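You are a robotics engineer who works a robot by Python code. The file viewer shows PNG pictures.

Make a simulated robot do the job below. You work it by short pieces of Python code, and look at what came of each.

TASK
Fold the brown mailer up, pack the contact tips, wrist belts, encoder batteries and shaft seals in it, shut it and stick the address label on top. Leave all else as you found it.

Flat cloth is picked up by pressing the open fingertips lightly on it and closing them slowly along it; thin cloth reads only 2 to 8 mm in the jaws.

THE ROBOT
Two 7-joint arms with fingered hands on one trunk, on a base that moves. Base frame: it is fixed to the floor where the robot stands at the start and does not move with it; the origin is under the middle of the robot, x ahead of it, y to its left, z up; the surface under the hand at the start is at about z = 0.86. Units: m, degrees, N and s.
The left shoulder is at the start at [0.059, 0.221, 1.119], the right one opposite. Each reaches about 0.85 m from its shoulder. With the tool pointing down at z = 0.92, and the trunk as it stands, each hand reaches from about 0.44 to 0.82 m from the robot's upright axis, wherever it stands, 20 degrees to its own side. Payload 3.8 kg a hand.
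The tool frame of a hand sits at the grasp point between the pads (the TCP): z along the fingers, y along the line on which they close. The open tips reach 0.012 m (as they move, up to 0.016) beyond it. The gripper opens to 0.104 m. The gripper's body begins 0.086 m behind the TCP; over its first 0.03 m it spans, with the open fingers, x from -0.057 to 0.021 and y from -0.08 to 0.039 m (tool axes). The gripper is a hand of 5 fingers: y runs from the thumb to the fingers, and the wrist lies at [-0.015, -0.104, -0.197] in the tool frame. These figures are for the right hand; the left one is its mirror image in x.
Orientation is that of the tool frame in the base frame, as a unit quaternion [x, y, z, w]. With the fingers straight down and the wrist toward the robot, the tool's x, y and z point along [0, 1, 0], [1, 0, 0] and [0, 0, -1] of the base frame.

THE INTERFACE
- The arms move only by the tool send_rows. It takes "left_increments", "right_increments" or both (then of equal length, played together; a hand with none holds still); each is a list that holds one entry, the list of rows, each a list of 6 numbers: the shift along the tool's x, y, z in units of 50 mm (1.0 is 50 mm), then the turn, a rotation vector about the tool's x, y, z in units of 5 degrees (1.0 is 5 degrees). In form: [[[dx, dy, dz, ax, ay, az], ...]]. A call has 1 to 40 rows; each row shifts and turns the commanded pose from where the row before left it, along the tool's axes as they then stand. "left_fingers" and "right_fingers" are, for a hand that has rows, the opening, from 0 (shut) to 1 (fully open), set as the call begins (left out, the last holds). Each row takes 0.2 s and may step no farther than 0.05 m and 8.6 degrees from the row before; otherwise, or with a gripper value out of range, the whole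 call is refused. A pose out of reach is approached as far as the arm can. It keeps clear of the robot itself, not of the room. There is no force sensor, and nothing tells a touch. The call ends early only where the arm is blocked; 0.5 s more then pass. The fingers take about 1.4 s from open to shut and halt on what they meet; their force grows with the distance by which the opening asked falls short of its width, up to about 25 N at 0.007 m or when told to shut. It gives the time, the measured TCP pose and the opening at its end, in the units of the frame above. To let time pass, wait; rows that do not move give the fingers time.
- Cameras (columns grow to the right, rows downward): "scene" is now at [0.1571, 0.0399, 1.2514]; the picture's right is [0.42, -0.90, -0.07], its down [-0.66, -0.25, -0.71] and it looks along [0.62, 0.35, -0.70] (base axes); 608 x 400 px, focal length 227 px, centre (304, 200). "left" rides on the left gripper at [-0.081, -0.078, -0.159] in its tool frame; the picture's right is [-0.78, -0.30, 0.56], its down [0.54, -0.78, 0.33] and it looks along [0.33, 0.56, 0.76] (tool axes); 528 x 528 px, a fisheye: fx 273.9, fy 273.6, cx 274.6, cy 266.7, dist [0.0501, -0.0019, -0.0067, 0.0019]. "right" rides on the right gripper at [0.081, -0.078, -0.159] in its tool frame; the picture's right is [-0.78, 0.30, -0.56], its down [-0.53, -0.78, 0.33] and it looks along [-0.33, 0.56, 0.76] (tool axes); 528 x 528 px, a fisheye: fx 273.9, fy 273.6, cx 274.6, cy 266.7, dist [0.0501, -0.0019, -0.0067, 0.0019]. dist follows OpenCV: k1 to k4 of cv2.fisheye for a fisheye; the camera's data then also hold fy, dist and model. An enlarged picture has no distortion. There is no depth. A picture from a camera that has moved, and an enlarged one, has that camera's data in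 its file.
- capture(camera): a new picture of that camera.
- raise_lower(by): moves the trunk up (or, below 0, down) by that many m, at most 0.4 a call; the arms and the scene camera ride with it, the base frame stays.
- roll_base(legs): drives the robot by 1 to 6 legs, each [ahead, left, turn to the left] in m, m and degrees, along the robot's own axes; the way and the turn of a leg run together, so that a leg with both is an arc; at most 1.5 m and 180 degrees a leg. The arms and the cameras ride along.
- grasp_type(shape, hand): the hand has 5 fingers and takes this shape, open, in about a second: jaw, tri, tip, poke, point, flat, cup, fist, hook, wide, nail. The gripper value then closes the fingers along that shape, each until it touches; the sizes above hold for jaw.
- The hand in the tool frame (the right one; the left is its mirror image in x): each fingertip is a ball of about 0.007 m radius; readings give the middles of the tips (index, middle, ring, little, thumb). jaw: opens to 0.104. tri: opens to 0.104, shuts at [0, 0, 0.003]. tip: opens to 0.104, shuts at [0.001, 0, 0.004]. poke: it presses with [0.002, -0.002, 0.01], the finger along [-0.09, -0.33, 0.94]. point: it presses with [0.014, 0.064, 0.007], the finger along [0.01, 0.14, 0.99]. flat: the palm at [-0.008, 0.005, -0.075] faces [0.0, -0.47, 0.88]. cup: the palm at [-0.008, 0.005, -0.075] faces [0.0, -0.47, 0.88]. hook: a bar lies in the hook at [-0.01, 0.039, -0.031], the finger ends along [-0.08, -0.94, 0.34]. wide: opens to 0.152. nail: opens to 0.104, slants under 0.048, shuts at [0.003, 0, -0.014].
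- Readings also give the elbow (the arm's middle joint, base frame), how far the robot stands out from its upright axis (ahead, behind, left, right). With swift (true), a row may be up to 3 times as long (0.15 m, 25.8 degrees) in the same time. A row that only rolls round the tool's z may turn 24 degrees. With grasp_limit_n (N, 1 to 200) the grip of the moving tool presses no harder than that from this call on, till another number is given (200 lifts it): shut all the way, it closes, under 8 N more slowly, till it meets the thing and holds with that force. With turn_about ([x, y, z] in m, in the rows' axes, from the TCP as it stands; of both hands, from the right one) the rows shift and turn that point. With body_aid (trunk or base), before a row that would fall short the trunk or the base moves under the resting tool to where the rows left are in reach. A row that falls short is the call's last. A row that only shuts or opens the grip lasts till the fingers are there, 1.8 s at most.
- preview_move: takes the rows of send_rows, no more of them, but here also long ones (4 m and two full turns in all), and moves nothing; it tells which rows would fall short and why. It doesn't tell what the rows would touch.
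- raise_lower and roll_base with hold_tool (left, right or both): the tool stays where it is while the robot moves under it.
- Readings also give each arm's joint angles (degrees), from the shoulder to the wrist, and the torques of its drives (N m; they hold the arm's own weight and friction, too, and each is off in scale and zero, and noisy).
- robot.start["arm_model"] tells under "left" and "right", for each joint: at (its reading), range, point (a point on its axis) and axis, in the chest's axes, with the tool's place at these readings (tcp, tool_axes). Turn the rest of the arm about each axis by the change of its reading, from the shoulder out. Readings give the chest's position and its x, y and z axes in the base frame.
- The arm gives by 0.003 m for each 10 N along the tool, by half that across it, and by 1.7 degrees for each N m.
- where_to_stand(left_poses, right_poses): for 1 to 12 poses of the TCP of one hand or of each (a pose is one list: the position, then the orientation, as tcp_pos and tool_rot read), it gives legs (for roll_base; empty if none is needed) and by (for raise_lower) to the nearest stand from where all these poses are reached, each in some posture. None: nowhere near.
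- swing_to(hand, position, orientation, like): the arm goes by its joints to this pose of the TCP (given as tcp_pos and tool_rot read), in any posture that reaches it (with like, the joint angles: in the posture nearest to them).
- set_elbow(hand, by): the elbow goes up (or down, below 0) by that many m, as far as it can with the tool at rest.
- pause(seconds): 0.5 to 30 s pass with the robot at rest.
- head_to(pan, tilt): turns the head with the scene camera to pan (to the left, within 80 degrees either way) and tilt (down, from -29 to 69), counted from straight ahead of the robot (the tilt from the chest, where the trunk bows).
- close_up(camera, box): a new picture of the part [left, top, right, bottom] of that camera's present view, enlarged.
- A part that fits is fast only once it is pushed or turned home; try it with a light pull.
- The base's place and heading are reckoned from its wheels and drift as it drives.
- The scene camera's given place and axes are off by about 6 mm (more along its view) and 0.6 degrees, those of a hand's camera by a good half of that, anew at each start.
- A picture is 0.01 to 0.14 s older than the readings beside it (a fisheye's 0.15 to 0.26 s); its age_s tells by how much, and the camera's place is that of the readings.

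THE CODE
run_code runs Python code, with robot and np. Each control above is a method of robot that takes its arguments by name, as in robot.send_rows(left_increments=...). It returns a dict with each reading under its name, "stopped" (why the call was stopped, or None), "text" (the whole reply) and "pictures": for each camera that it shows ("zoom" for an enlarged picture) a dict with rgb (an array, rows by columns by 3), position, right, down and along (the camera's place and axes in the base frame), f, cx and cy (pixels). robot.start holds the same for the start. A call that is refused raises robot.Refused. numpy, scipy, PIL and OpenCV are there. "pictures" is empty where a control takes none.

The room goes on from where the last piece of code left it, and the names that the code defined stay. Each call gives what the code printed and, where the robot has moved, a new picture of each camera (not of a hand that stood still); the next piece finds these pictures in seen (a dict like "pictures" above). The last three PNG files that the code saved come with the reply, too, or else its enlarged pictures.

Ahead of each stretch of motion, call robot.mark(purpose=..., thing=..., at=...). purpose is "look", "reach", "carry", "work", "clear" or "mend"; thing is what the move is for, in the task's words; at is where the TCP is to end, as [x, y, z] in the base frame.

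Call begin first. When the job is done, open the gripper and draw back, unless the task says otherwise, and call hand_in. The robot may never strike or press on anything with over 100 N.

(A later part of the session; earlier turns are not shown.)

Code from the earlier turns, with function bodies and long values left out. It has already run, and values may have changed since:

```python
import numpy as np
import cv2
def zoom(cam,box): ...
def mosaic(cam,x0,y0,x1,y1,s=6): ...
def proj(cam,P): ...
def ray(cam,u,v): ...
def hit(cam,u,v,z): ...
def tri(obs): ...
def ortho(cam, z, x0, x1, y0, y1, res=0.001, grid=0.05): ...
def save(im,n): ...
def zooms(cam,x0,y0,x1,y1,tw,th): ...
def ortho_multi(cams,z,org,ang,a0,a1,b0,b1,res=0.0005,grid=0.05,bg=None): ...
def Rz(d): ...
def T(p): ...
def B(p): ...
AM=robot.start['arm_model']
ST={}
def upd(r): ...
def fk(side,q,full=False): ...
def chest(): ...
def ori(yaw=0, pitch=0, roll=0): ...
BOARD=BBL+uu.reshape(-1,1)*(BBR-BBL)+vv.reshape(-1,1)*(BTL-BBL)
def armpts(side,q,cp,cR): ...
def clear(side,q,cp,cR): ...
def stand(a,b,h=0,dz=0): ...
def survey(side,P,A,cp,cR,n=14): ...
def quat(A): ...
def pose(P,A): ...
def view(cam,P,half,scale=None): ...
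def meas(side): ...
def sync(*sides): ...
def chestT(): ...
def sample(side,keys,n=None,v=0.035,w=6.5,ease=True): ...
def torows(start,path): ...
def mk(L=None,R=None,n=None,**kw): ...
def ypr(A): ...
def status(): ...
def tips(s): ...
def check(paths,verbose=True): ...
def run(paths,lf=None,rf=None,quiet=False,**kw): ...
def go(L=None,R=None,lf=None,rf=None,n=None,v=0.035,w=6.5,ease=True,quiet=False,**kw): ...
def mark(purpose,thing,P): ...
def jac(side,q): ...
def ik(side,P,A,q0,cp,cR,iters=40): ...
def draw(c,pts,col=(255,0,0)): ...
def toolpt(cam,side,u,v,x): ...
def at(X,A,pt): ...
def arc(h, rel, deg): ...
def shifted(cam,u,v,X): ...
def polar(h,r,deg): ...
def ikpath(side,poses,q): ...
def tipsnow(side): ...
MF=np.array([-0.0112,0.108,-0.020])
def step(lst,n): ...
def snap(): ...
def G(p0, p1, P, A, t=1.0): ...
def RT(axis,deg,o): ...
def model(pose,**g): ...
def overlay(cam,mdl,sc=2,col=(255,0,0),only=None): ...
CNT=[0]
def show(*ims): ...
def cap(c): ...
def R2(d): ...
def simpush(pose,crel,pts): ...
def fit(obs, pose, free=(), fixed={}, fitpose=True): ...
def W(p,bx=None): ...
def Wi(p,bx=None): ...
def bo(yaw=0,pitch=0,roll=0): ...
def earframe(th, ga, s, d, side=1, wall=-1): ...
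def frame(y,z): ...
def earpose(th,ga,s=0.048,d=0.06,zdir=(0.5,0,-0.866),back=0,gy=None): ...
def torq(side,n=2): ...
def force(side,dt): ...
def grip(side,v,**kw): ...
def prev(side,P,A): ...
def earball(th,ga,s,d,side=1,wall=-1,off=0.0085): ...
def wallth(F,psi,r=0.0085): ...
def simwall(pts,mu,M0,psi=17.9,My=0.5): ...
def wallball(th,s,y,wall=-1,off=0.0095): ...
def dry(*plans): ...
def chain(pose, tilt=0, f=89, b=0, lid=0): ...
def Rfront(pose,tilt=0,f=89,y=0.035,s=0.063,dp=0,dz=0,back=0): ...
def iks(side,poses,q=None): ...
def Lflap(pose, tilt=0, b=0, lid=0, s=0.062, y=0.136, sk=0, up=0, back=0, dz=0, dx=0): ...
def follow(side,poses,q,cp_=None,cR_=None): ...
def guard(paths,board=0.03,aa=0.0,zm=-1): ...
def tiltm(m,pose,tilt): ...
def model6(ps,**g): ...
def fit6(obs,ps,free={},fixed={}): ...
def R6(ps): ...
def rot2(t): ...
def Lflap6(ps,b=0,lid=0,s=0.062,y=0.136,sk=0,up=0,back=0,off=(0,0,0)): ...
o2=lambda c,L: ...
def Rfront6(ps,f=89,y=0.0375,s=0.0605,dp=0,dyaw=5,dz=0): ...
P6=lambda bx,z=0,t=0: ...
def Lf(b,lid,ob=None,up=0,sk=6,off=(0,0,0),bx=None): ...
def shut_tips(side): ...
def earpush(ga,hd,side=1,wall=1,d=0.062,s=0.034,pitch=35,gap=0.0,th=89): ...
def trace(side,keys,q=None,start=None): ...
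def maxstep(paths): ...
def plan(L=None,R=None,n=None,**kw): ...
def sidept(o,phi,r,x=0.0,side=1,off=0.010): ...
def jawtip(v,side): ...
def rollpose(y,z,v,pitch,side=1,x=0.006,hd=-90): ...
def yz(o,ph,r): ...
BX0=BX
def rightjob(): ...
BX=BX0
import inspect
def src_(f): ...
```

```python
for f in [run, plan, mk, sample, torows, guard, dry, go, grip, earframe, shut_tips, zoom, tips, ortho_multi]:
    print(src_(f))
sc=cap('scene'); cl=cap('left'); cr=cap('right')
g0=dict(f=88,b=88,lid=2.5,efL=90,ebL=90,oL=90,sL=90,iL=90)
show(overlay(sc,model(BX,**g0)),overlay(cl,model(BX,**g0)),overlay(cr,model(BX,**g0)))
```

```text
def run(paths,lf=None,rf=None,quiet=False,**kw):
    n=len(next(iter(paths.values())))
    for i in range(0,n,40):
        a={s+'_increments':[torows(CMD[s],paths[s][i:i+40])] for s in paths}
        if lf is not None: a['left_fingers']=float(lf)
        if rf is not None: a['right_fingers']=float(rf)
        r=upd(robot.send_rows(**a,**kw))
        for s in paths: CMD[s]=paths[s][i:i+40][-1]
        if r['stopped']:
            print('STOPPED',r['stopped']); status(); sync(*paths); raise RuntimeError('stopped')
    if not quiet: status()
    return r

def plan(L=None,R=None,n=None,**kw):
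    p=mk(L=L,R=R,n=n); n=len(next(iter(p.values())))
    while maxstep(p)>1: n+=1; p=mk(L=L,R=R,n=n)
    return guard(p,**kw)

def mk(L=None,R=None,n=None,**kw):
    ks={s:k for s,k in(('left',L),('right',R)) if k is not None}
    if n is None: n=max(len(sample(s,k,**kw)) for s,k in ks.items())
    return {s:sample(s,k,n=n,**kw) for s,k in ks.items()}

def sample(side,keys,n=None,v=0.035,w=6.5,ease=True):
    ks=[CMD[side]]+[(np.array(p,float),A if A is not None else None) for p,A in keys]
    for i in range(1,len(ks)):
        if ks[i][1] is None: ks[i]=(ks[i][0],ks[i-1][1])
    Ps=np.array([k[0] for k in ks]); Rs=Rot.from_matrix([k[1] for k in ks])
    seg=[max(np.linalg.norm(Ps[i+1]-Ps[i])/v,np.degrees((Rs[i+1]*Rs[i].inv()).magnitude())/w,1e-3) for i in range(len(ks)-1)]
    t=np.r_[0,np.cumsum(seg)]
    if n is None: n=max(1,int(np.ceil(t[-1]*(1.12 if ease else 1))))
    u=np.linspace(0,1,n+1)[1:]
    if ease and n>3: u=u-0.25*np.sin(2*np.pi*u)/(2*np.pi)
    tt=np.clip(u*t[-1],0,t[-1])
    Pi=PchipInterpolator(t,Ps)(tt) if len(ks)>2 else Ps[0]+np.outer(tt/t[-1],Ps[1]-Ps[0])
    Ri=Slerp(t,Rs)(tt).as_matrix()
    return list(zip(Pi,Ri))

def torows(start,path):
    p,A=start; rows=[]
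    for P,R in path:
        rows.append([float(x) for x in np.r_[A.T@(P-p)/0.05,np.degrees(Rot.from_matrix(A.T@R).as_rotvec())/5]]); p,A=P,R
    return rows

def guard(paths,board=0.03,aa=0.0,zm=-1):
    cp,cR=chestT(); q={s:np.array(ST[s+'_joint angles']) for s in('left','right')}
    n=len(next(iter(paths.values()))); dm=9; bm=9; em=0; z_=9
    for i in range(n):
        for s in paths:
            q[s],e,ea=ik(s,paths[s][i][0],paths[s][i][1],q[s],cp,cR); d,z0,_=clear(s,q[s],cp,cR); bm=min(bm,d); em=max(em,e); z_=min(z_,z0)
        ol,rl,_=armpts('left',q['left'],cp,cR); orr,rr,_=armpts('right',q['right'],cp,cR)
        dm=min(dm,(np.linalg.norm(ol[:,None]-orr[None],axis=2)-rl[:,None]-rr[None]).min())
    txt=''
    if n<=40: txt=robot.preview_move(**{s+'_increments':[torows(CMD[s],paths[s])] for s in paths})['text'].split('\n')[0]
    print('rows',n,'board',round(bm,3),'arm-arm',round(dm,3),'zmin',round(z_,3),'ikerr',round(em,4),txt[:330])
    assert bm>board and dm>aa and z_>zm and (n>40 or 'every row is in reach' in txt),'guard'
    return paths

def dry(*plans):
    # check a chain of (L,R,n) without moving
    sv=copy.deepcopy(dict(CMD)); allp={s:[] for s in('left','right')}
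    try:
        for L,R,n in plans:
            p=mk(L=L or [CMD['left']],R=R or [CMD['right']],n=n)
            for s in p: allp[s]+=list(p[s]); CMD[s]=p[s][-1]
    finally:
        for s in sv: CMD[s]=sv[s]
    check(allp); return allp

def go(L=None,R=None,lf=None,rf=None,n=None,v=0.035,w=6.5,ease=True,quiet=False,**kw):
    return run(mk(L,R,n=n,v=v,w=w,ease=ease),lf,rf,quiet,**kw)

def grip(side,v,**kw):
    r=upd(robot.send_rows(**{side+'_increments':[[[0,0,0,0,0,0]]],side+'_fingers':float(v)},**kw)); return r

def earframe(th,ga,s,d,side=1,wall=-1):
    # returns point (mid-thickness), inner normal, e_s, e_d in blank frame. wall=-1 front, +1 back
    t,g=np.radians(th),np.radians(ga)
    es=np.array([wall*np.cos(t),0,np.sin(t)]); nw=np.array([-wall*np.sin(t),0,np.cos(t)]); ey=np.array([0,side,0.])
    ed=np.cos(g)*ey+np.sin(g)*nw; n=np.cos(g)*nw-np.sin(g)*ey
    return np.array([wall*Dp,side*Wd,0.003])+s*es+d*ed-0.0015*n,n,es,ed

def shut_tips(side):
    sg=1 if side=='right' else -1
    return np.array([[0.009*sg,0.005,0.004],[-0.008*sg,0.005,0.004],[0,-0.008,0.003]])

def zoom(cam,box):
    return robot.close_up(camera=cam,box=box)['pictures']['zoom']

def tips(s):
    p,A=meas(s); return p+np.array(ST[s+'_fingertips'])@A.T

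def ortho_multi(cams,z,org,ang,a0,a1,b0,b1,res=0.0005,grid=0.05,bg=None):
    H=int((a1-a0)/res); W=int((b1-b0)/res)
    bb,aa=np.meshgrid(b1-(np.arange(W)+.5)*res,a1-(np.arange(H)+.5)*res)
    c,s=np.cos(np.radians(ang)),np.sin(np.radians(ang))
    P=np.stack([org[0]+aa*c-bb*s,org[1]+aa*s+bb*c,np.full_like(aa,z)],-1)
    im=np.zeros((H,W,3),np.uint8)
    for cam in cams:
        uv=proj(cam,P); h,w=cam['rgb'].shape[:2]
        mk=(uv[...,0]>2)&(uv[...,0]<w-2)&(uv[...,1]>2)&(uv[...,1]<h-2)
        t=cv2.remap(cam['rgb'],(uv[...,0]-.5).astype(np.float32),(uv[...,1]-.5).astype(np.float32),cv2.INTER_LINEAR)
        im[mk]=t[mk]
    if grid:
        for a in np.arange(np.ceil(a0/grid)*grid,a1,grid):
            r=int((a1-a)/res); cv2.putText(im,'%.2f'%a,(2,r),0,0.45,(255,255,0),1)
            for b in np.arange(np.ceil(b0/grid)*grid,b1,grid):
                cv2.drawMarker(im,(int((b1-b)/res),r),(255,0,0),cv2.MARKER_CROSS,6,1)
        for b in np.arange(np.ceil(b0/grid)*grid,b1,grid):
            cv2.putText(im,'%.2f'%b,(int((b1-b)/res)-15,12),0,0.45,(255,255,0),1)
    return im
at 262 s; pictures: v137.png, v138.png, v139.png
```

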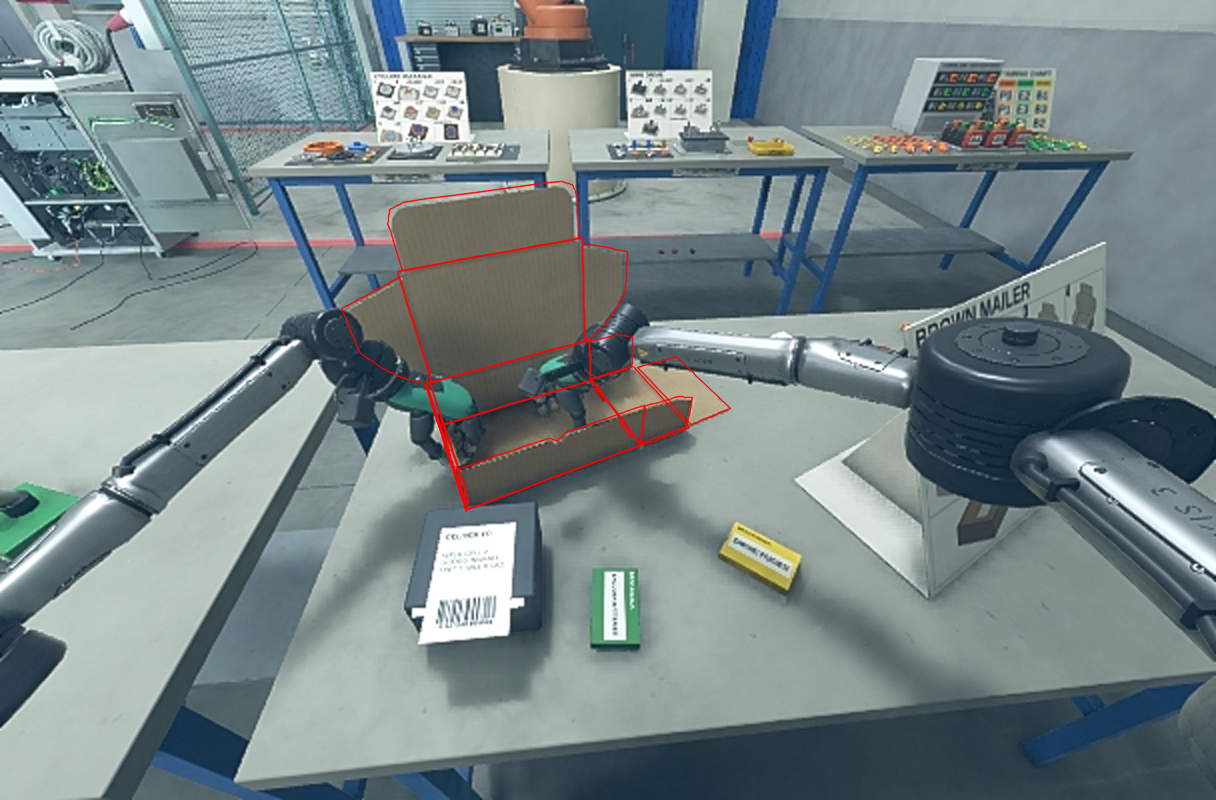

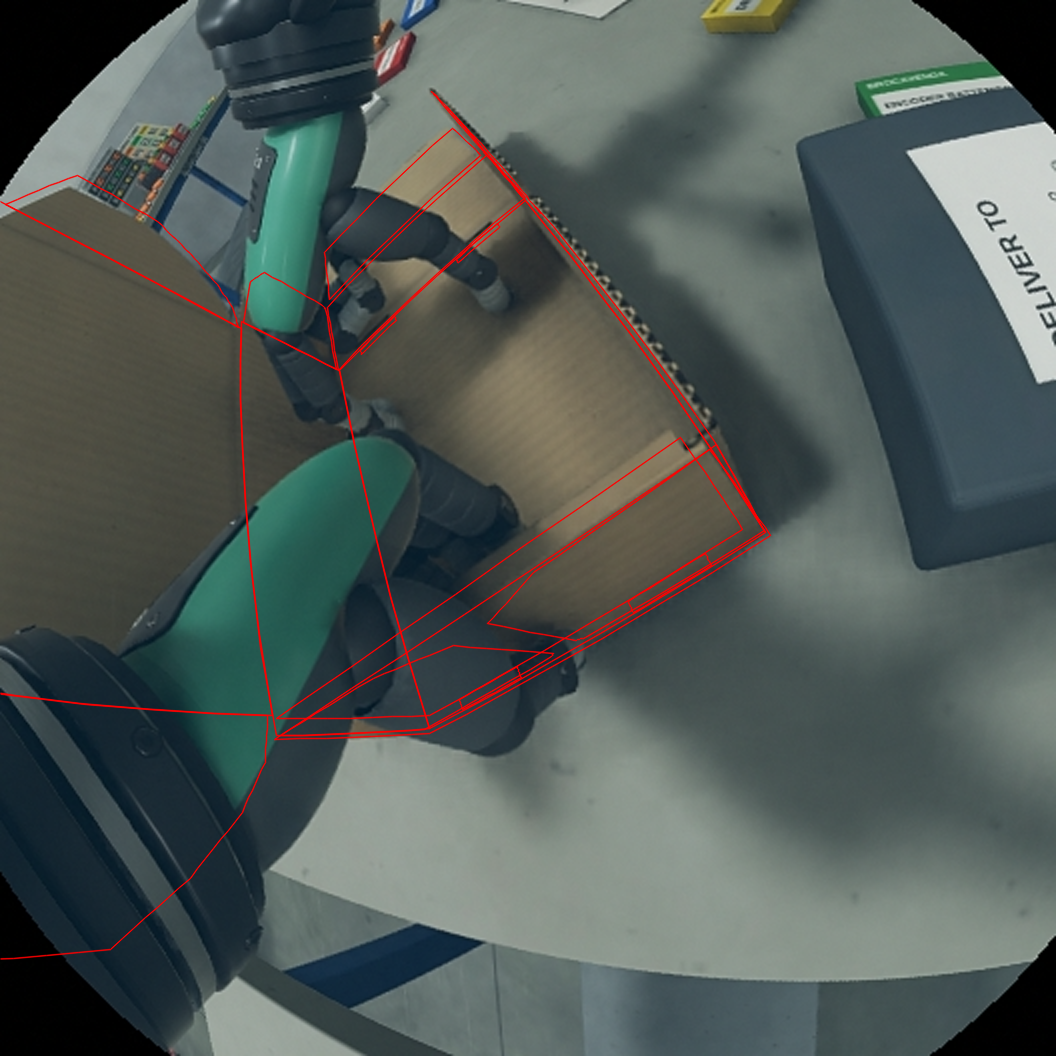

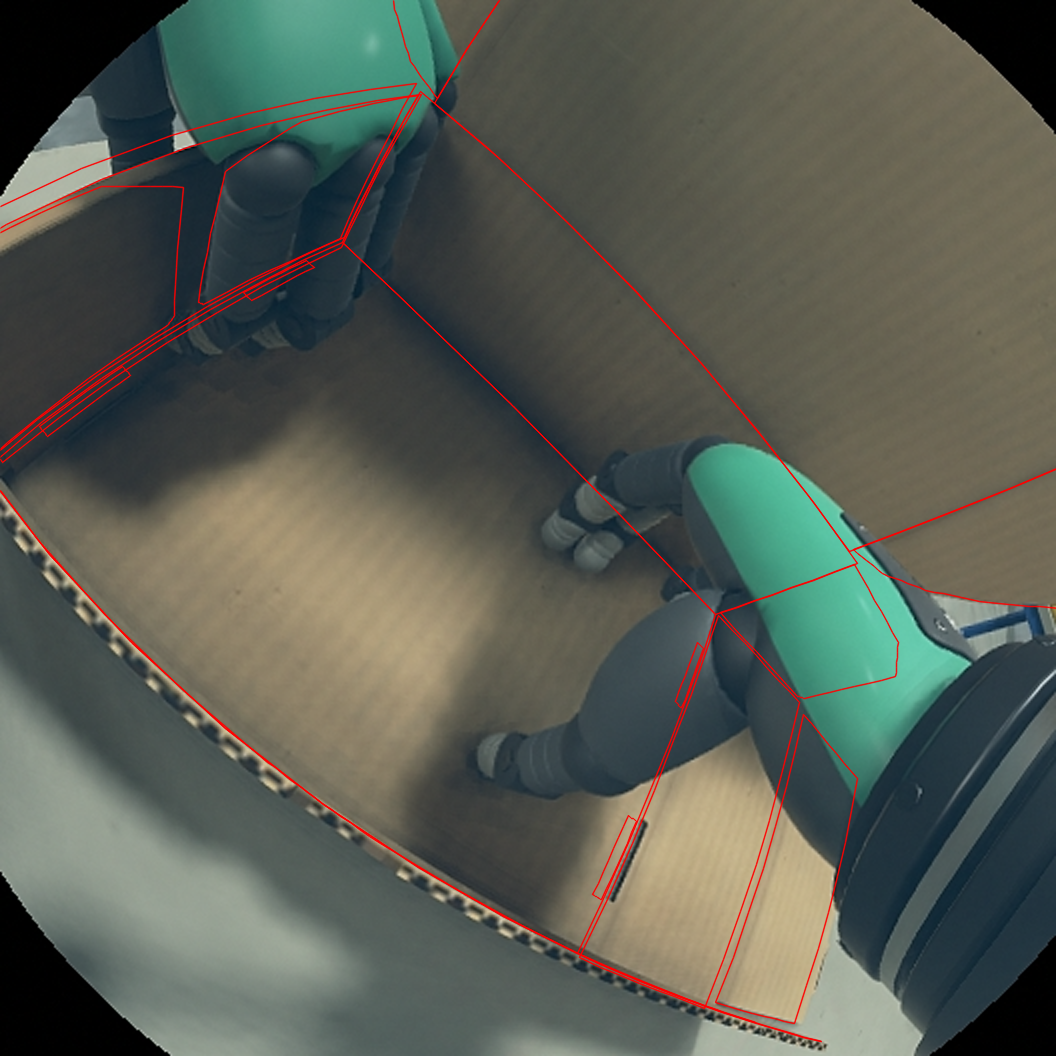

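```python
Pend=W([-0.012,0.120,0.112])
p=plan(L=[(W([-0.005,0.1235,0.045]),bo(-90,-3,0)),(W([-0.005,0.1235,0.085]),bo(-88,0,0)),(Pend,bo(-82,0,0))])
mark('clear','brown mailer left side wall',Pend)
grip('left',0.4)
r=run(p)
```

```text
rows 4 board 0.461 arm-arm 0.066 zmin 0.079 ikerr 0.0 every row is in reach
left jaw p [-0.0901  0.2103  0.1148] ypr [-60.7  -0.1  -0.1] err mm [-2.7 -3.   2.8] deg 0.1 gap 0.0421 q [56.0, 40.3, -40.2, 89.6, 76.9, -76.6, -27.9] elb [-0.411  0.453  0.216]
right tri p [-0.014   0.0656  0.0145] ypr [32.5  0.5 -0.2] err mm [0.6 1.5 6.5] deg 0.6 gap 0.0725 q [86.6, 16.5, -101.1, 64.1, -106.2, 39.1, -156.3] elb [-0.328 -0.218  0.297]
at 265 s; pictures: scene, left
```

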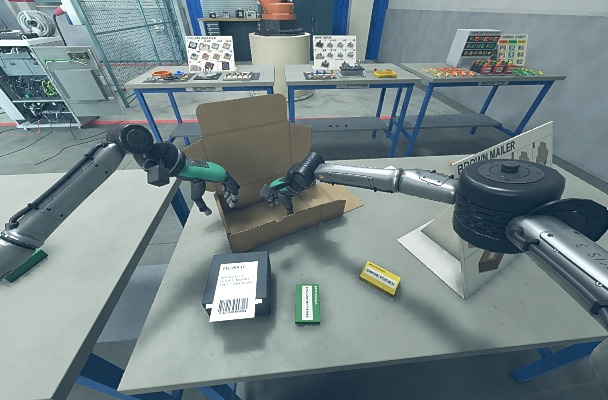

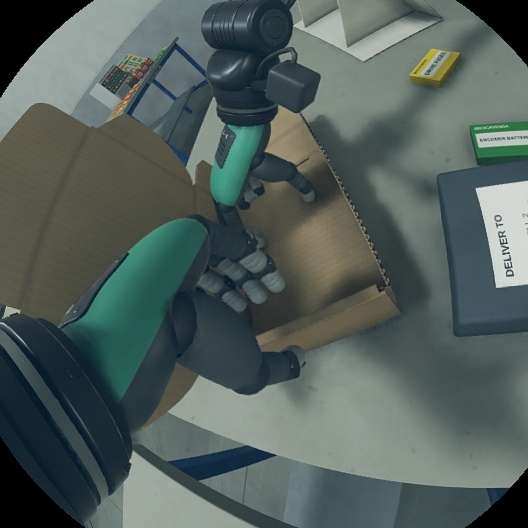

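```python
cr=cap('right'); cl=cap('left')
z1=zoom('right',[0,20,260,280]); z2=zoom('left',[230,230,430,430])
show(cv2.resize(cr['rgb'],None,fx=2,fy=2,interpolation=cv2.INTER_CUBIC),z1['rgb'],z2['rgb'])
```

```text
at 265 s; pictures: v140.png, v141.png, v142.png
```

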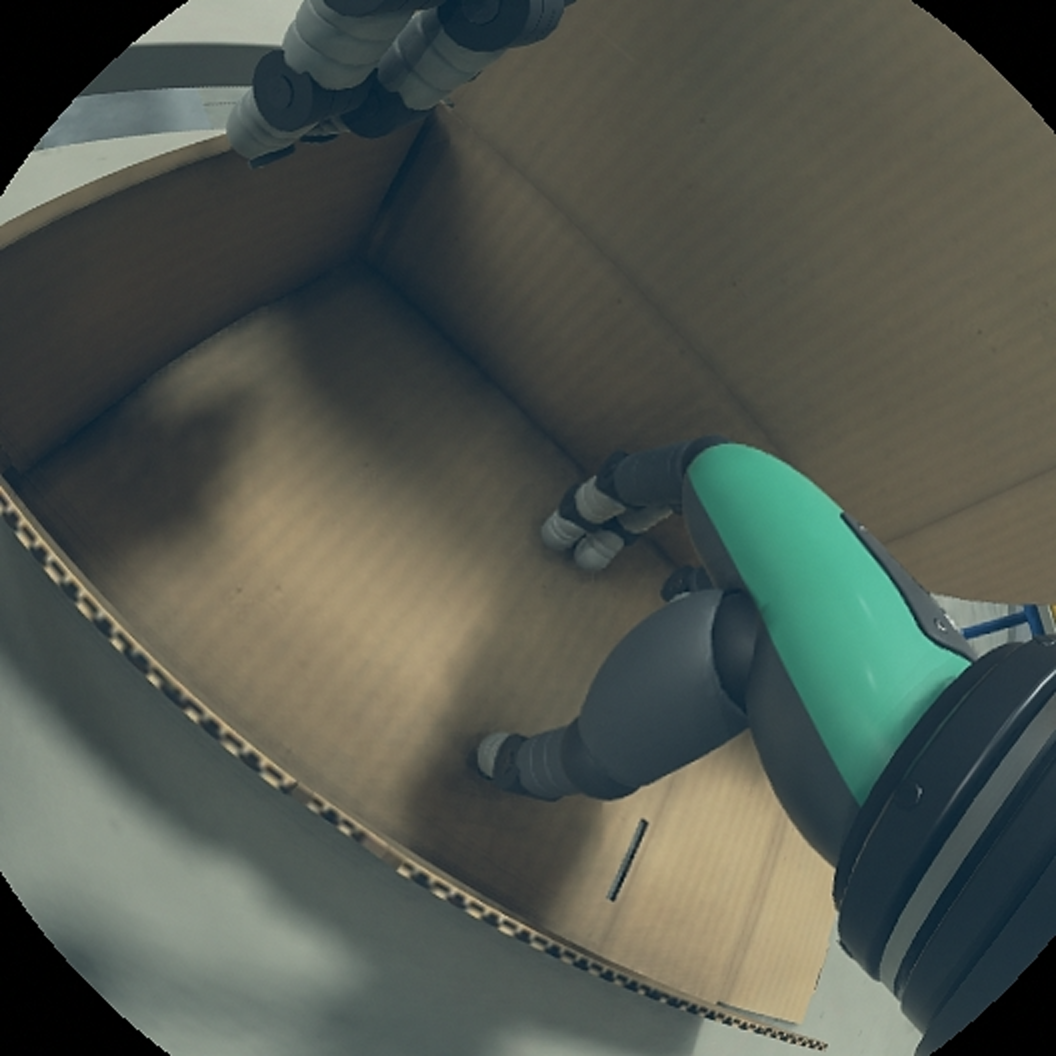

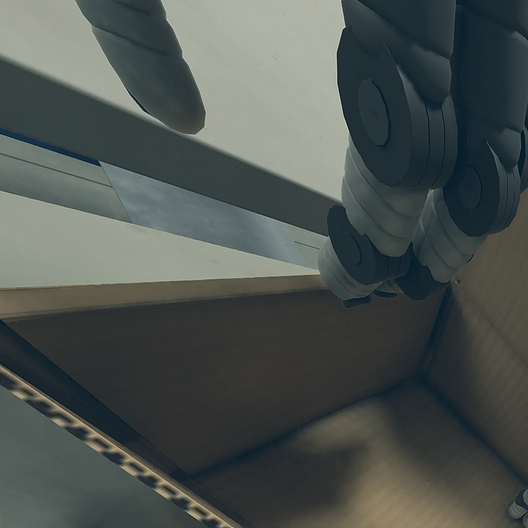

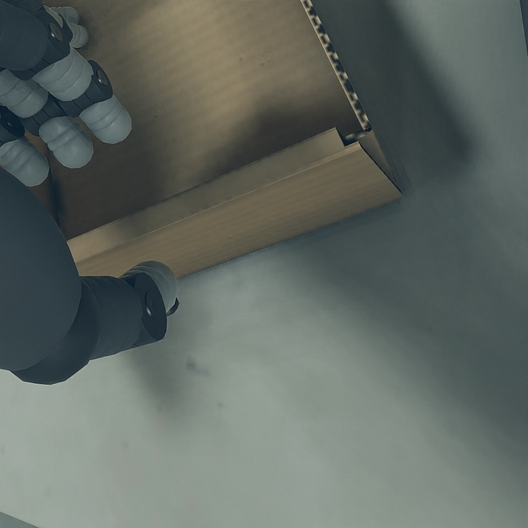

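```python
z3=zoom('right',[270,380,430,528]); 
g0=dict(f=88,b=86,lid=2.5,efL=90,ebL=90,oL=90,sL=90,iL=90)
m_=model(BX,**g0)
for nme in['slotR0','oR','iR','base','efR','f']: print(nme,np.round(proj(z3,B(m_[nme]))*2).tolist())
show(overlay(z3,m_),overlay(z2,m_),overlay(cl,m_))
```

```text
slotR0 [[186.0, 306.0], [250.0, 120.0], [266.0, 133.0], [205.0, 320.0]]
oR [[164.0, 482.0], [460.0, 686.0], [579.0, -93.0], [407.0, -268.0]]
iR [[485.0, 672.0], [712.0, 811.0], [735.0, 89.0], [590.0, -68.0]]
base [[158.0, 469.0], [-1354.0, -579.0], [-311.0, -995.0], [401.0, -270.0]]
efR [[168.0, 476.0], [451.0, 672.0], [474.0, 688.0], [814.0, 921.0], [814.0, 920.0], [582.0, 758.0]]
f [[158.0, 469.0], [-1354.0, -579.0], [-2359.0, -1286.0], [-460.0, 34.0], [-367.0, 100.0], [-235.0, 190.0], [597.0, 768.0]]
at 265 s; pictures: v143.png, v144.png, v145.png
```

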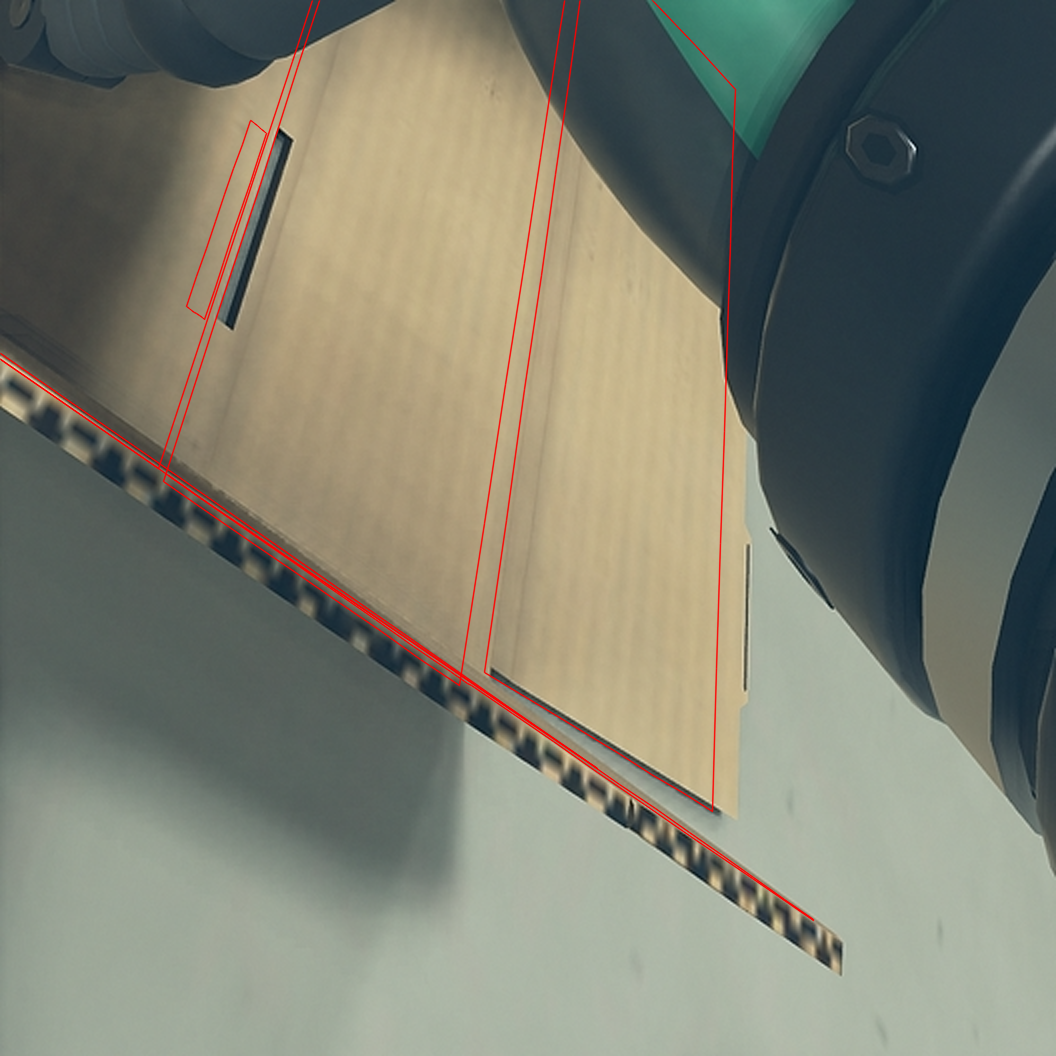

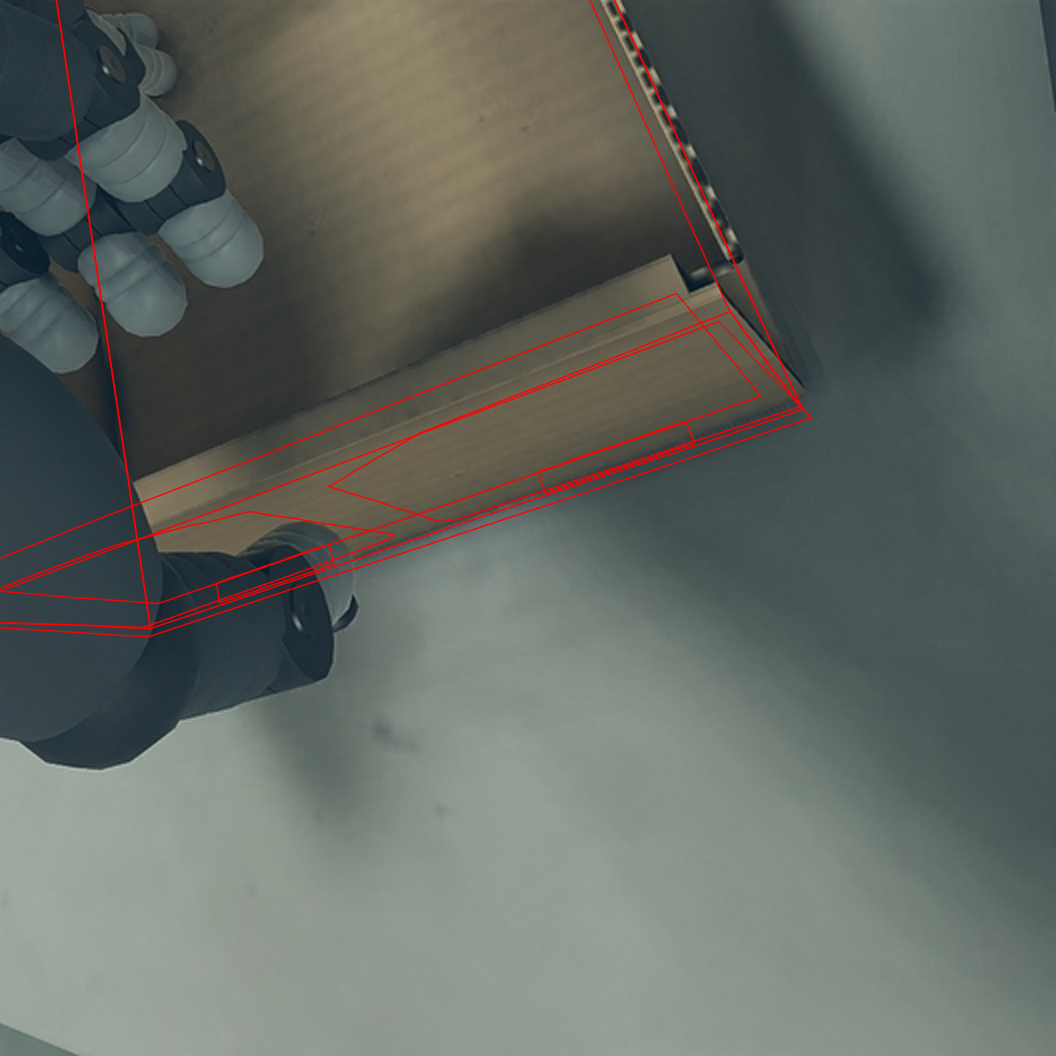

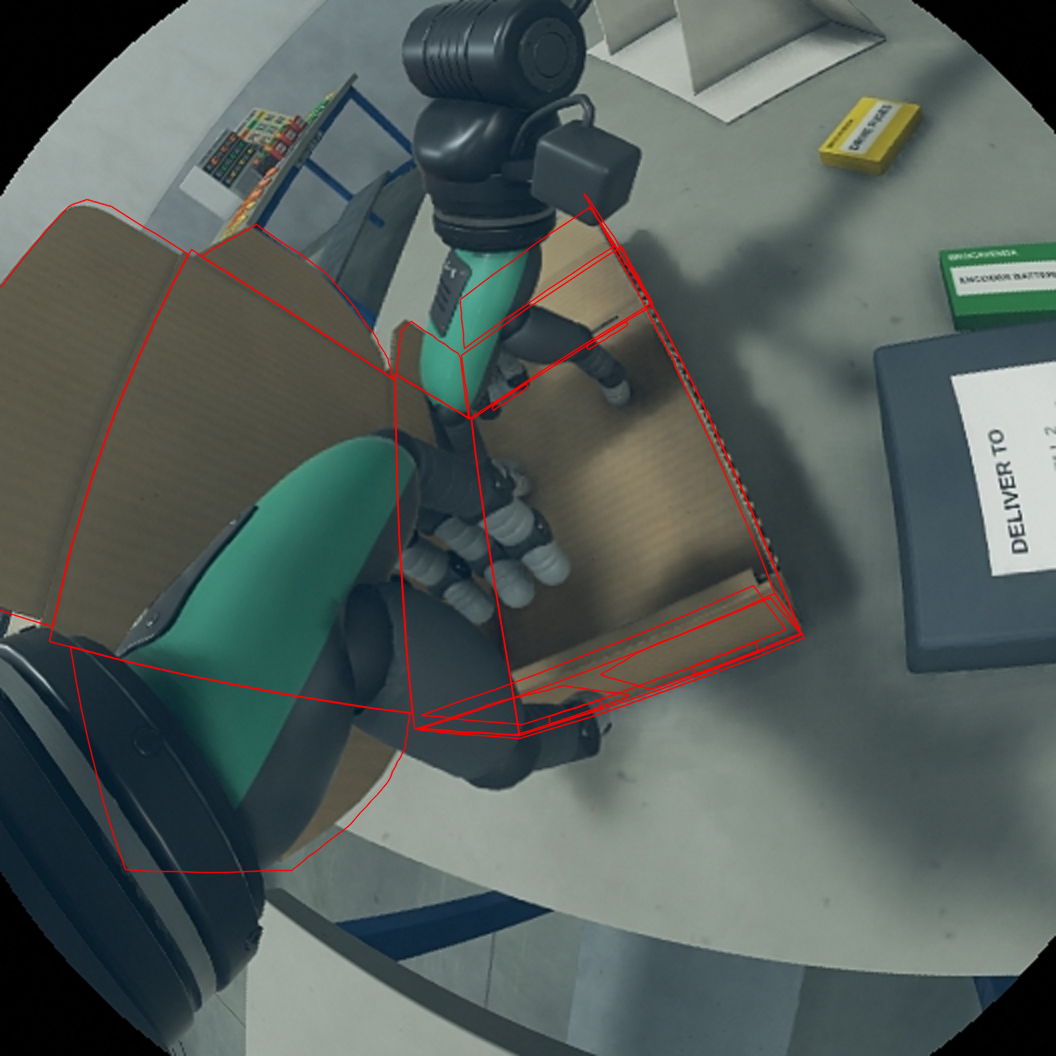

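```python
obs=o2(z3,[('slotR0',0,219,318),('slotR0',1,278,129),('slotR0',2,293,139),('slotR0',3,233,330),('iR',1,738,818)])+o2(z2,[('oL',0,803,392),('oL',1,718,290)])
BXn,g=fit(obs,BX,{},fixed=g0)
BX=BXn
BXold=BX
# left pinch on the front wall, now and after the turn
def Lpin(bx,y=0.05,z=0.064,x=-0.0875,hd=0,pitch=0): return (W([x,y,z],bx),ori(bx[2]+hd,pitch,0))
cp,cR=chestT()
for bx in [(0.025,0.16,-35),(0.02,0.17,-35)]:
    ks=[(Lpin(BX,z=0.115)[0],ori(BX[2],0,0)),Lpin(BX)]+[Lpin(tuple(np.array(BX)*(1-t)+np.array(bx)*t)) for t in (0.5,1)]
    trace('left',ks)
    print()
```

```text
pose [-0.0303  0.1005 21.692 ] {'f': 88.0, 'b': 86.0, 'lid': 2.5, 'efL': 90.0, 'ebL': 90.0, 'oL': 90.0, 'sL': 90.0, 'iL': 90.0} res mm [1.2 1.3 1.4 0.5 1.8 1.2 2.2]
[-0.088  0.05   0.115] err 0.0001 zmin 0.114 [56, 20, -54, 105, 18, -109, 73] elb [-0.38  0.36  0.18] j5 [-0.23  0.09  0.31] brd 0.24
[-0.088  0.05   0.064] err 0.0 zmin 0.099 [53, 22, -58, 104, 16, -103, 76] elb [-0.39  0.37  0.17] j5 [-0.23  0.09  0.26] brd 0.241
[-0.017  0.103  0.064] err 0.0 zmin 0.099 [53, 39, -52, 102, 35, -76, 43] elb [-0.41  0.45  0.2 ] j5 [-0.18  0.22  0.26] brd 0.351
[0.067 0.135 0.064] err 0.0001 zmin 0.099 [60, 39, -49, 77, 66, -63, -9] elb [-0.4   0.45  0.22] j5 [-0.09  0.32  0.26] brd 0.461

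[-0.088  0.05   0.115] err 0.0001 zmin 0.114 [56, 20, -54, 105, 18, -109, 73] elb [-0.38  0.36  0.18] j5 [-0.23  0.09  0.31] brd 0.24
[-0.088  0.05   0.064] err 0.0 zmin 0.099 [53, 22, -58, 104, 16, -103, 76] elb [-0.39  0.37  0.17] j5 [-0.23  0.09  0.26] brd 0.241
[-0.017  0.109  0.064] err 0.0 zmin 0.099 [52, 40, -52, 103, 36, -76, 43] elb [-0.42  0.45  0.2 ] j5 [-0.19  0.22  0.26] brd 0.354
[0.066 0.147 0.064] err 0.0001 zmin 0.099 [59, 41, -49, 78, 67, -62, -10] elb [-0.4   0.45  0.22] j5 [-0.1   0.34  0.26] brd 0.473
at 265 s; pictures: none, as the robot has not moved
```

```python
print(AM['right']['range']); print(AM['left']['range'])
BX=(0.025,0.16,-35)
J=rightjob()
allk=J['eb']+J['ef']+J['s1']+J['s2']
for q0 in ([25,16,-12,95,-117,48,135],[25,16,-12,95,63,-48,-45]):
    q,e,ea=ik('right',*allk[0],q0,cp,cR,iters=200); print('start',np.round(q),e,ea)
    trace('right',allk,q=q,start=allk[0]); print()
BX=BXold
```

```text
[[-66.0, 170.0], [-23.0, 147.0], [-147.0, 147.0], [2.0, 144.0], [-164.0, 164.0], [-115.0, 115.0], [-172.0, 172.0]]
[[-66.0, 170.0], [-23.0, 147.0], [-147.0, 147.0], [2.0, 144.0], [-164.0, 164.0], [-115.0, 115.0], [-172.0, 172.0]]
start [  31.   14.  -11.   77. -112.   45.  128.] 1.187467174462851e-06 0.0005142397164730325
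[ 0.111 -0.193  0.039] err 0.0 zmin 0.035 [31, 14, -11, 77, -112, 45, 128] elb [-0.46 -0.23  0.1 ] j5 [-0.14 -0.2   0.14] brd 0.04
[ 0.046 -0.179  0.04 ] err 0.0001 zmin 0.019 [25, 14, -13, 87, -115, 46, 132] elb [-0.49 -0.23  0.09] j5 [-0.17 -0.17  0.14] brd 0.064
[ 0.026 -0.101  0.04 ] err 0.0001 zmin 0.009 [23, -8, -13, 87, -161, 37, 157] elb [-0.5  -0.11  0.08] j5 [-0.18 -0.04  0.15] brd 0.187
[-0.06  -0.238  0.058] err 0.0 zmin -0.015 [-1, 10, -10, 121, -141, 47, 152] elb [-0.61 -0.21  0.06] j5 [-0.31 -0.13  0.16] brd 0.124
[-0.113 -0.19   0.039] err 0.0 zmin -0.018 [-5, 0, -19, 120, -157, 43, 154] elb [-0.64 -0.15  0.05] j5 [-0.33 -0.06  0.14] brd 0.203
[-0.045 -0.178  0.04 ] err 0.0 zmin -0.017 [14, 13, -17, 103, -123, 46, 139] elb [-0.54 -0.22  0.07] j5 [-0.23 -0.12  0.14] brd 0.118
[-0.027 -0.099  0.04 ] err 0.0 zmin -0.002 [42, 6, -22, 64, -97, 62, 109] elb [-0.42 -0.18  0.13] j5 [-0.1  -0.1   0.14] brd 0.105
[-0.067 -0.452  0.01 ] err 0.0 zmin 0.028 [-16, 48, 6, 133, -122, 66, 165] elb [-0.66 -0.38  0.15] j5 [-0.36 -0.25  0.21] brd 0.063
[-0.067 -0.377 -0.009] err 0.0001 zmin 0.024 [0, 32, -9, 125, -137, 75, 165] elb [-0.61 -0.31  0.09] j5 [-0.31 -0.19  0.19] brd 0.082
[-0.026 -0.335  0.089] err 0.0 zmin 0.024 [24, 30, -12, 118, -128, 90, 165] elb [-0.5  -0.3   0.11] j5 [-0.25 -0.19  0.29] brd 0.063
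[-0.026 -0.229  0.13 ] err 0.0 zmin 0.044 [41, 13, -20, 104, -140, 95, 167] elb [-0.42 -0.22  0.13] j5 [-0.19 -0.1   0.33] brd 0.11
[-0.022 -0.173  0.096] err 0.0001 zmin 0.059 [59, 1, -32, 70, -146, 102, 165] elb [-0.36 -0.15  0.2 ] j5 [-0.1   0.    0.32] brd 0.124
[-0.005 -0.295  0.112] err 0.0 zmin 0.027 [25, 20, -5, 113, -127, 86, 153] elb [-0.49 -0.26  0.1 ] j5 [-0.23 -0.2   0.29] brd 0.041
[-0.007 -0.204  0.133] err 0.0 zmin 0.027 [32, 12, -12, 104, -131, 78, 152] elb [-0.46 -0.22  0.1 ] j5 [-0.19 -0.14  0.28] brd 0.076
[-0.005 -0.103  0.063] err 0.0001 zmin 0.034 [55, -1, -28, 64, -142, 78, 153] elb [-0.37 -0.14  0.18] j5 [-0.08 -0.01  0.26] brd 0.134
[-0.005 -0.125  0.026] err 0.0 zmin 0.062 [53, 0, -30, 63, -143, 79, 152] elb [-0.38 -0.15  0.17] j5 [-0.09 -0.01  0.23] brd 0.133

start [ 31.  14. -11.  77.  68. -45. -52.] 1.2117296866347376e-06 0.0005232145056126223
[ 0.111 -0.193  0.039] err 0.0 zmin 0.035 [31, 14, -11, 77, 68, -45, -52] elb [-0.46 -0.23  0.1 ] j5 [-0.14 -0.2   0.14] brd 0.04
[ 0.046 -0.179  0.04 ] err 0.0001 zmin 0.019 [25, 14, -13, 87, 65, -46, -48] elb [-0.49 -0.23  0.09] j5 [-0.17 -0.17  0.14] brd 0.064
[ 0.026 -0.101  0.04 ] err 0.0 zmin 0.009 [23, -6, -14, 87, 19, -36, -20] elb [-0.5  -0.12  0.08] j5 [-0.18 -0.04  0.14] brd 0.181
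[-0.06  -0.238  0.058] err 0.0 zmin -0.014 [0, 13, -12, 121, 39, -45, -26] elb [-0.61 -0.22  0.06] j5 [-0.31 -0.13  0.16] brd 0.126
[-0.113 -0.19   0.039] err 0.0 zmin -0.017 [-4, 2, -20, 120, 22, -42, -23] elb [-0.63 -0.16  0.05] j5 [-0.33 -0.06  0.14] brd 0.202
[-0.045 -0.178  0.04 ] err 0.0 zmin -0.017 [15, 16, -19, 103, 58, -44, -38] elb [-0.54 -0.23  0.07] j5 [-0.23 -0.12  0.14] brd 0.113
[-0.027 -0.099  0.04 ] err 0.0 zmin 0.002 [42, 8, -24, 64, 85, -60, -71] elb [-0.42 -0.19  0.13] j5 [-0.1  -0.1   0.14] brd 0.098
[-0.067 -0.452  0.01 ] err 0.0001 zmin 0.035 [-17, 54, 5, 133, 59, -62, -12] elb [-0.65 -0.4   0.18] j5 [-0.36 -0.25  0.21] brd 0.061
[-0.067 -0.377 -0.009] err 0.0001 zmin 0.026 [4, 46, -17, 125, 48, -66, -5] elb [-0.59 -0.36  0.14] j5 [-0.31 -0.19  0.19] brd 0.08
[-0.026 -0.335  0.089] err 0.0 zmin 0.026 [28, 42, -20, 118, 59, -81, -9] elb [-0.5  -0.35  0.15] j5 [-0.25 -0.19  0.29] brd 0.06
[-0.026 -0.229  0.13 ] err 0.0 zmin 0.08 [48, 26, -32, 104, 52, -86, -4] elb [-0.41 -0.28  0.17] j5 [-0.19 -0.1   0.33] brd 0.096
[-0.022 -0.173  0.096] err 0.0001 zmin 0.095 [65, 8, -46, 70, 48, -96, -8] elb [-0.35 -0.18  0.22] j5 [-0.1   0.01  0.31] brd 0.103
[-0.005 -0.295  0.112] err 0.0 zmin 0.075 [29, 39, -19, 113, 65, -72, -18] elb [-0.49 -0.34  0.14] j5 [-0.23 -0.2   0.28] brd 0.042
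[-0.007 -0.204  0.133] err 0.0001 zmin 0.068 [38, 27, -25, 104, 60, -66, -19] elb [-0.45 -0.28  0.14] j5 [-0.19 -0.14  0.29] brd 0.073
[-0.005 -0.103  0.063] err 0.0001 zmin 0.068 [60, 6, -42, 63, 51, -73, -21] elb [-0.36 -0.17  0.2 ] j5 [-0.08 -0.01  0.26] brd 0.11
[-0.005 -0.125  0.026] err 0.0001 zmin 0.062 [59, 7, -44, 63, 50, -74, -22] elb [-0.36 -0.18  0.19] j5 [-0.08 -0.01  0.24] brd 0.108
at 265 s; pictures: none, as the robot has not moved
```

```python
BXn=(0.025,0.16,-35)
def boxpts(bx,**g):
    m_=model(bx,**g); out=[]
    for n,X in m_.items():
        c=X.mean(0); Y=np.vstack([X,X[:1]])
        for i in range(len(X)):
            for t in np.linspace(0,1,6,endpoint=False):
                e=Y[i]*(1-t)+Y[i+1]*t
                for u in (1,0.66,0.33): out.append(c+(e-c)*u)
    return np.array(out)
def handpts(side,P,A):
    sg=1 if side=='right' else -1
    L=[([0,0.04,0],0.012),([0,-0.04,0],0.012),([-0.035,0.04,-0.01],0.012),([-0.015,0.03,-0.05],0.035)]
    return np.array([P+A@(np.array(p)*[sg,1,1]) for p,r in L]),np.array([r for p,r in L])
def swingsim(side,qa,qb,obst,qo=None,verbose=True,cpR=None):
    cp,cR=cpR or chestT(); rows=[]
    P0_,_=fk(side,qa)[:2]; P1_,_=fk(side,qb)[:2]; P0_=cp+cR@P0_; P1_=cp+cR@P1_
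    oth='left' if side=='right' else 'right'
    ol,rl,_=armpts(oth,qo if qo is not None else np.array(ST[oth+'_joint angles']),cp,cR)
    for t in np.linspace(0,1,15):
        q=qa*(1-t)+qb*t; P,A=fk(side,q)[:2]; P=cp+cR@P; A=cR@A
        o,r,pts=armpts(side,q,cp,cR); h,hr=handpts(side,P,A); o=np.vstack([o,h]); r=np.r_[r,hr]
        brd=(np.linalg.norm(o[:,None]-BOARD[None],axis=2).min(1)-r).min(); bxd=(np.linalg.norm(o[:,None]-obst[None],axis=2).min(1)-r).min()
        aa=(np.linalg.norm(o[:,None]-ol[None],axis=2)-r[:,None]-rl[None]).min()
        dev=np.linalg.norm(P-(P0_*(1-t)+P1_*t)); rows.append([*P,dev,brd,bxd,aa,(o[:,2]-r).min()])
    rows=np.array(rows)
    if verbose: print(np.round(rows,3))
    return rows
qL,_,_=ik('left',*Lpin(BXn),[60,39,-49,77,66,-63,-9],cp,cR)
ob=boxpts(BXn,**g0)
qn=np.array(ST['right_joint angles'])
Pa,Aa=np.array([-0.10,-0.06,0.20]),ori(25,25,0)
qa=trace('right',[(np.array([-0.025,0.055,0.12]),ori(32,0,0)),(Pa,Aa)])
Pb,Ab=np.array([-0.03,-0.07,0.17]),ori(35,35,0)
qb,e,ea=ik('right',Pb,Ab,[40,14,-30,90,68,-45,-40],cp,cR,iters=200); print(np.round(qb),e)
_=swingsim('right',qa,qb,ob,qL)
```

```text
[-0.012 -0.044  0.12 ] err 0.0001 zmin 0.043 [96, 23, -97, 75, -102, 49, -155] elb [-0.33 -0.25  0.35] j5 [-0.11 -0.01  0.32] brd 0.107
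[-0.124 -0.123  0.2  ] err 0.0 zmin 0.155 [98, 63, -96, 121, -138, 40, -123] elb [-0.46 -0.41  0.35] j5 [-0.26 -0.15  0.33] brd 0.1
[ 33.  28. -16. 102.  54. -49. -15.] 1.1427535252627644e-06
[[-0.101 -0.062  0.196  0.     0.1    0.048  0.236  0.167]
 [-0.126 -0.002  0.208  0.069  0.118  0.064  0.177  0.183]
 [-0.148  0.049  0.24   0.135  0.119  0.098  0.129  0.217]
 [-0.162  0.085  0.287  0.193  0.119  0.127  0.107  0.246]
 [-0.164  0.101  0.342  0.24   0.117  0.141  0.105  0.232]
 [-0.152  0.097  0.394  0.274  0.113  0.145  0.124  0.216]
 [-0.126  0.076  0.435  0.293  0.109  0.141  0.159  0.199]
 [-0.09   0.041  0.457  0.295  0.105  0.131  0.185  0.182]
 [-0.051 -0.     0.454  0.281  0.099  0.114  0.21   0.164]
 [-0.015 -0.04   0.427  0.253  0.093  0.093  0.231  0.146]
 [ 0.012 -0.071  0.38   0.212  0.085  0.07   0.247  0.128]
 [ 0.024 -0.089  0.321  0.163  0.075  0.058  0.258  0.11 ]
 [ 0.02  -0.093  0.26   0.108  0.063  0.055  0.249  0.092]
 [ 0.001 -0.085  0.207  0.053  0.045  0.018  0.249  0.076]
 [-0.03  -0.07   0.17   0.     0.021 -0.006  0.261  0.059]]
at 265 s; pictures: none, as the robot has not moved
```

```python
P_,A_,J_=jac('right',qn); print('q7 axis in tool',np.round(A_.T@J_[3:,6]/np.linalg.norm(J_[3:,6]),3))
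def fkT(side,q):
    cp,cR=chestT(); P,A=fk(side,q)[:2]; return cp+cR@P,cR@A
for Pa,Aa in [(np.array([-0.10,-0.02,0.20]),ori(35,50,0)),(np.array([-0.10,0.0,0.20]),ori(45,45,0)),(np.array([-0.12,0.0,0.22]),ori(45,55,0))]:
    qa=trace('right',[(np.array([-0.025,0.055,0.12]),ori(32,0,0)),(Pa,Aa)])
    for Pb,Ab in [(np.array([-0.10,-0.06,0.20]),ori(25,55,0)),(np.array([-0.10,-0.06,0.22]),ori(25,65,0))]:
        qb,e,ea=ik('right',Pb,Ab,[40,20,-30,110,60,-25,-20],cp,cR,iters=200); 
        rows=swingsim('right',qa,qb,ob,qL,verbose=False); print('   ',np.round(qb),round(e,4),'dev',rows[:,3].max().round(3),'min brd,box,aa,z',rows[:,4:].min(0).round(3))
```

```text
q7 axis in tool [-0.     0.602  0.799]
[-0.012 -0.044  0.12 ] err 0.0001 zmin 0.043 [96, 23, -97, 75, -102, 49, -155] elb [-0.33 -0.25  0.35] j5 [-0.11 -0.01  0.32] brd 0.107
[-0.109 -0.086  0.2  ] err 0.0 zmin 0.123 [35, 54, -40, 121, -163, 20, -137] elb [-0.5  -0.39  0.2 ] j5 [-0.27 -0.16  0.25] brd 0.09
    [  8.  21.  -8. 125.  32. -31.  -5.] 0.0 dev 0.181 min brd,box,aa,z [0.036 0.05  0.156 0.004]
    [  6.  21.  -9. 124.  39. -18. -13.] 0.0 dev 0.155 min brd,box,aa,z [0.041 0.05  0.155 0.002]
[-0.012 -0.044  0.12 ] err 0.0001 zmin 0.043 [96, 23, -97, 75, -102, 49, -155] elb [-0.33 -0.25  0.35] j5 [-0.11 -0.01  0.32] brd 0.107
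[-0.102 -0.068  0.2  ] err 0.0001 zmin 0.155 [71, 61, -77, 116, -155, 9, -128] elb [-0.46 -0.4   0.28] j5 [-0.24 -0.16  0.27] brd 0.08
    [  8.  21.  -8. 125.  32. -31.  -5.] 0.0 dev 0.21 min brd,box,aa,z [0.08  0.059 0.11  0.004]
    [  6.  21.  -9. 124.  39. -18. -13.] 0.0 dev 0.188 min brd,box,aa,z [0.08  0.065 0.099 0.002]
[-0.012 -0.044  0.12 ] err 0.0001 zmin 0.043 [96, 23, -97, 75, -102, 49, -155] elb [-0.33 -0.25  0.35] j5 [-0.11 -0.01  0.32] brd 0.107
[-0.121 -0.06   0.22 ] err 0.0 zmin 0.15 [41, 59, -48, 120, -157, 7, -138] elb [-0.5  -0.4   0.22] j5 [-0.27 -0.17  0.24] brd 0.08
    [  8.  21.  -8. 125.  32. -31.  -5.] 0.0 dev 0.176 min brd,box,aa,z [0.036 0.055 0.156 0.004]
    [  6.  21.  -9. 124.  39. -18. -13.] 0.0 dev 0.147 min brd,box,aa,z [0.042 0.072 0.155 0.002]
at 265 s; pictures: none, as the robot has not moved
```

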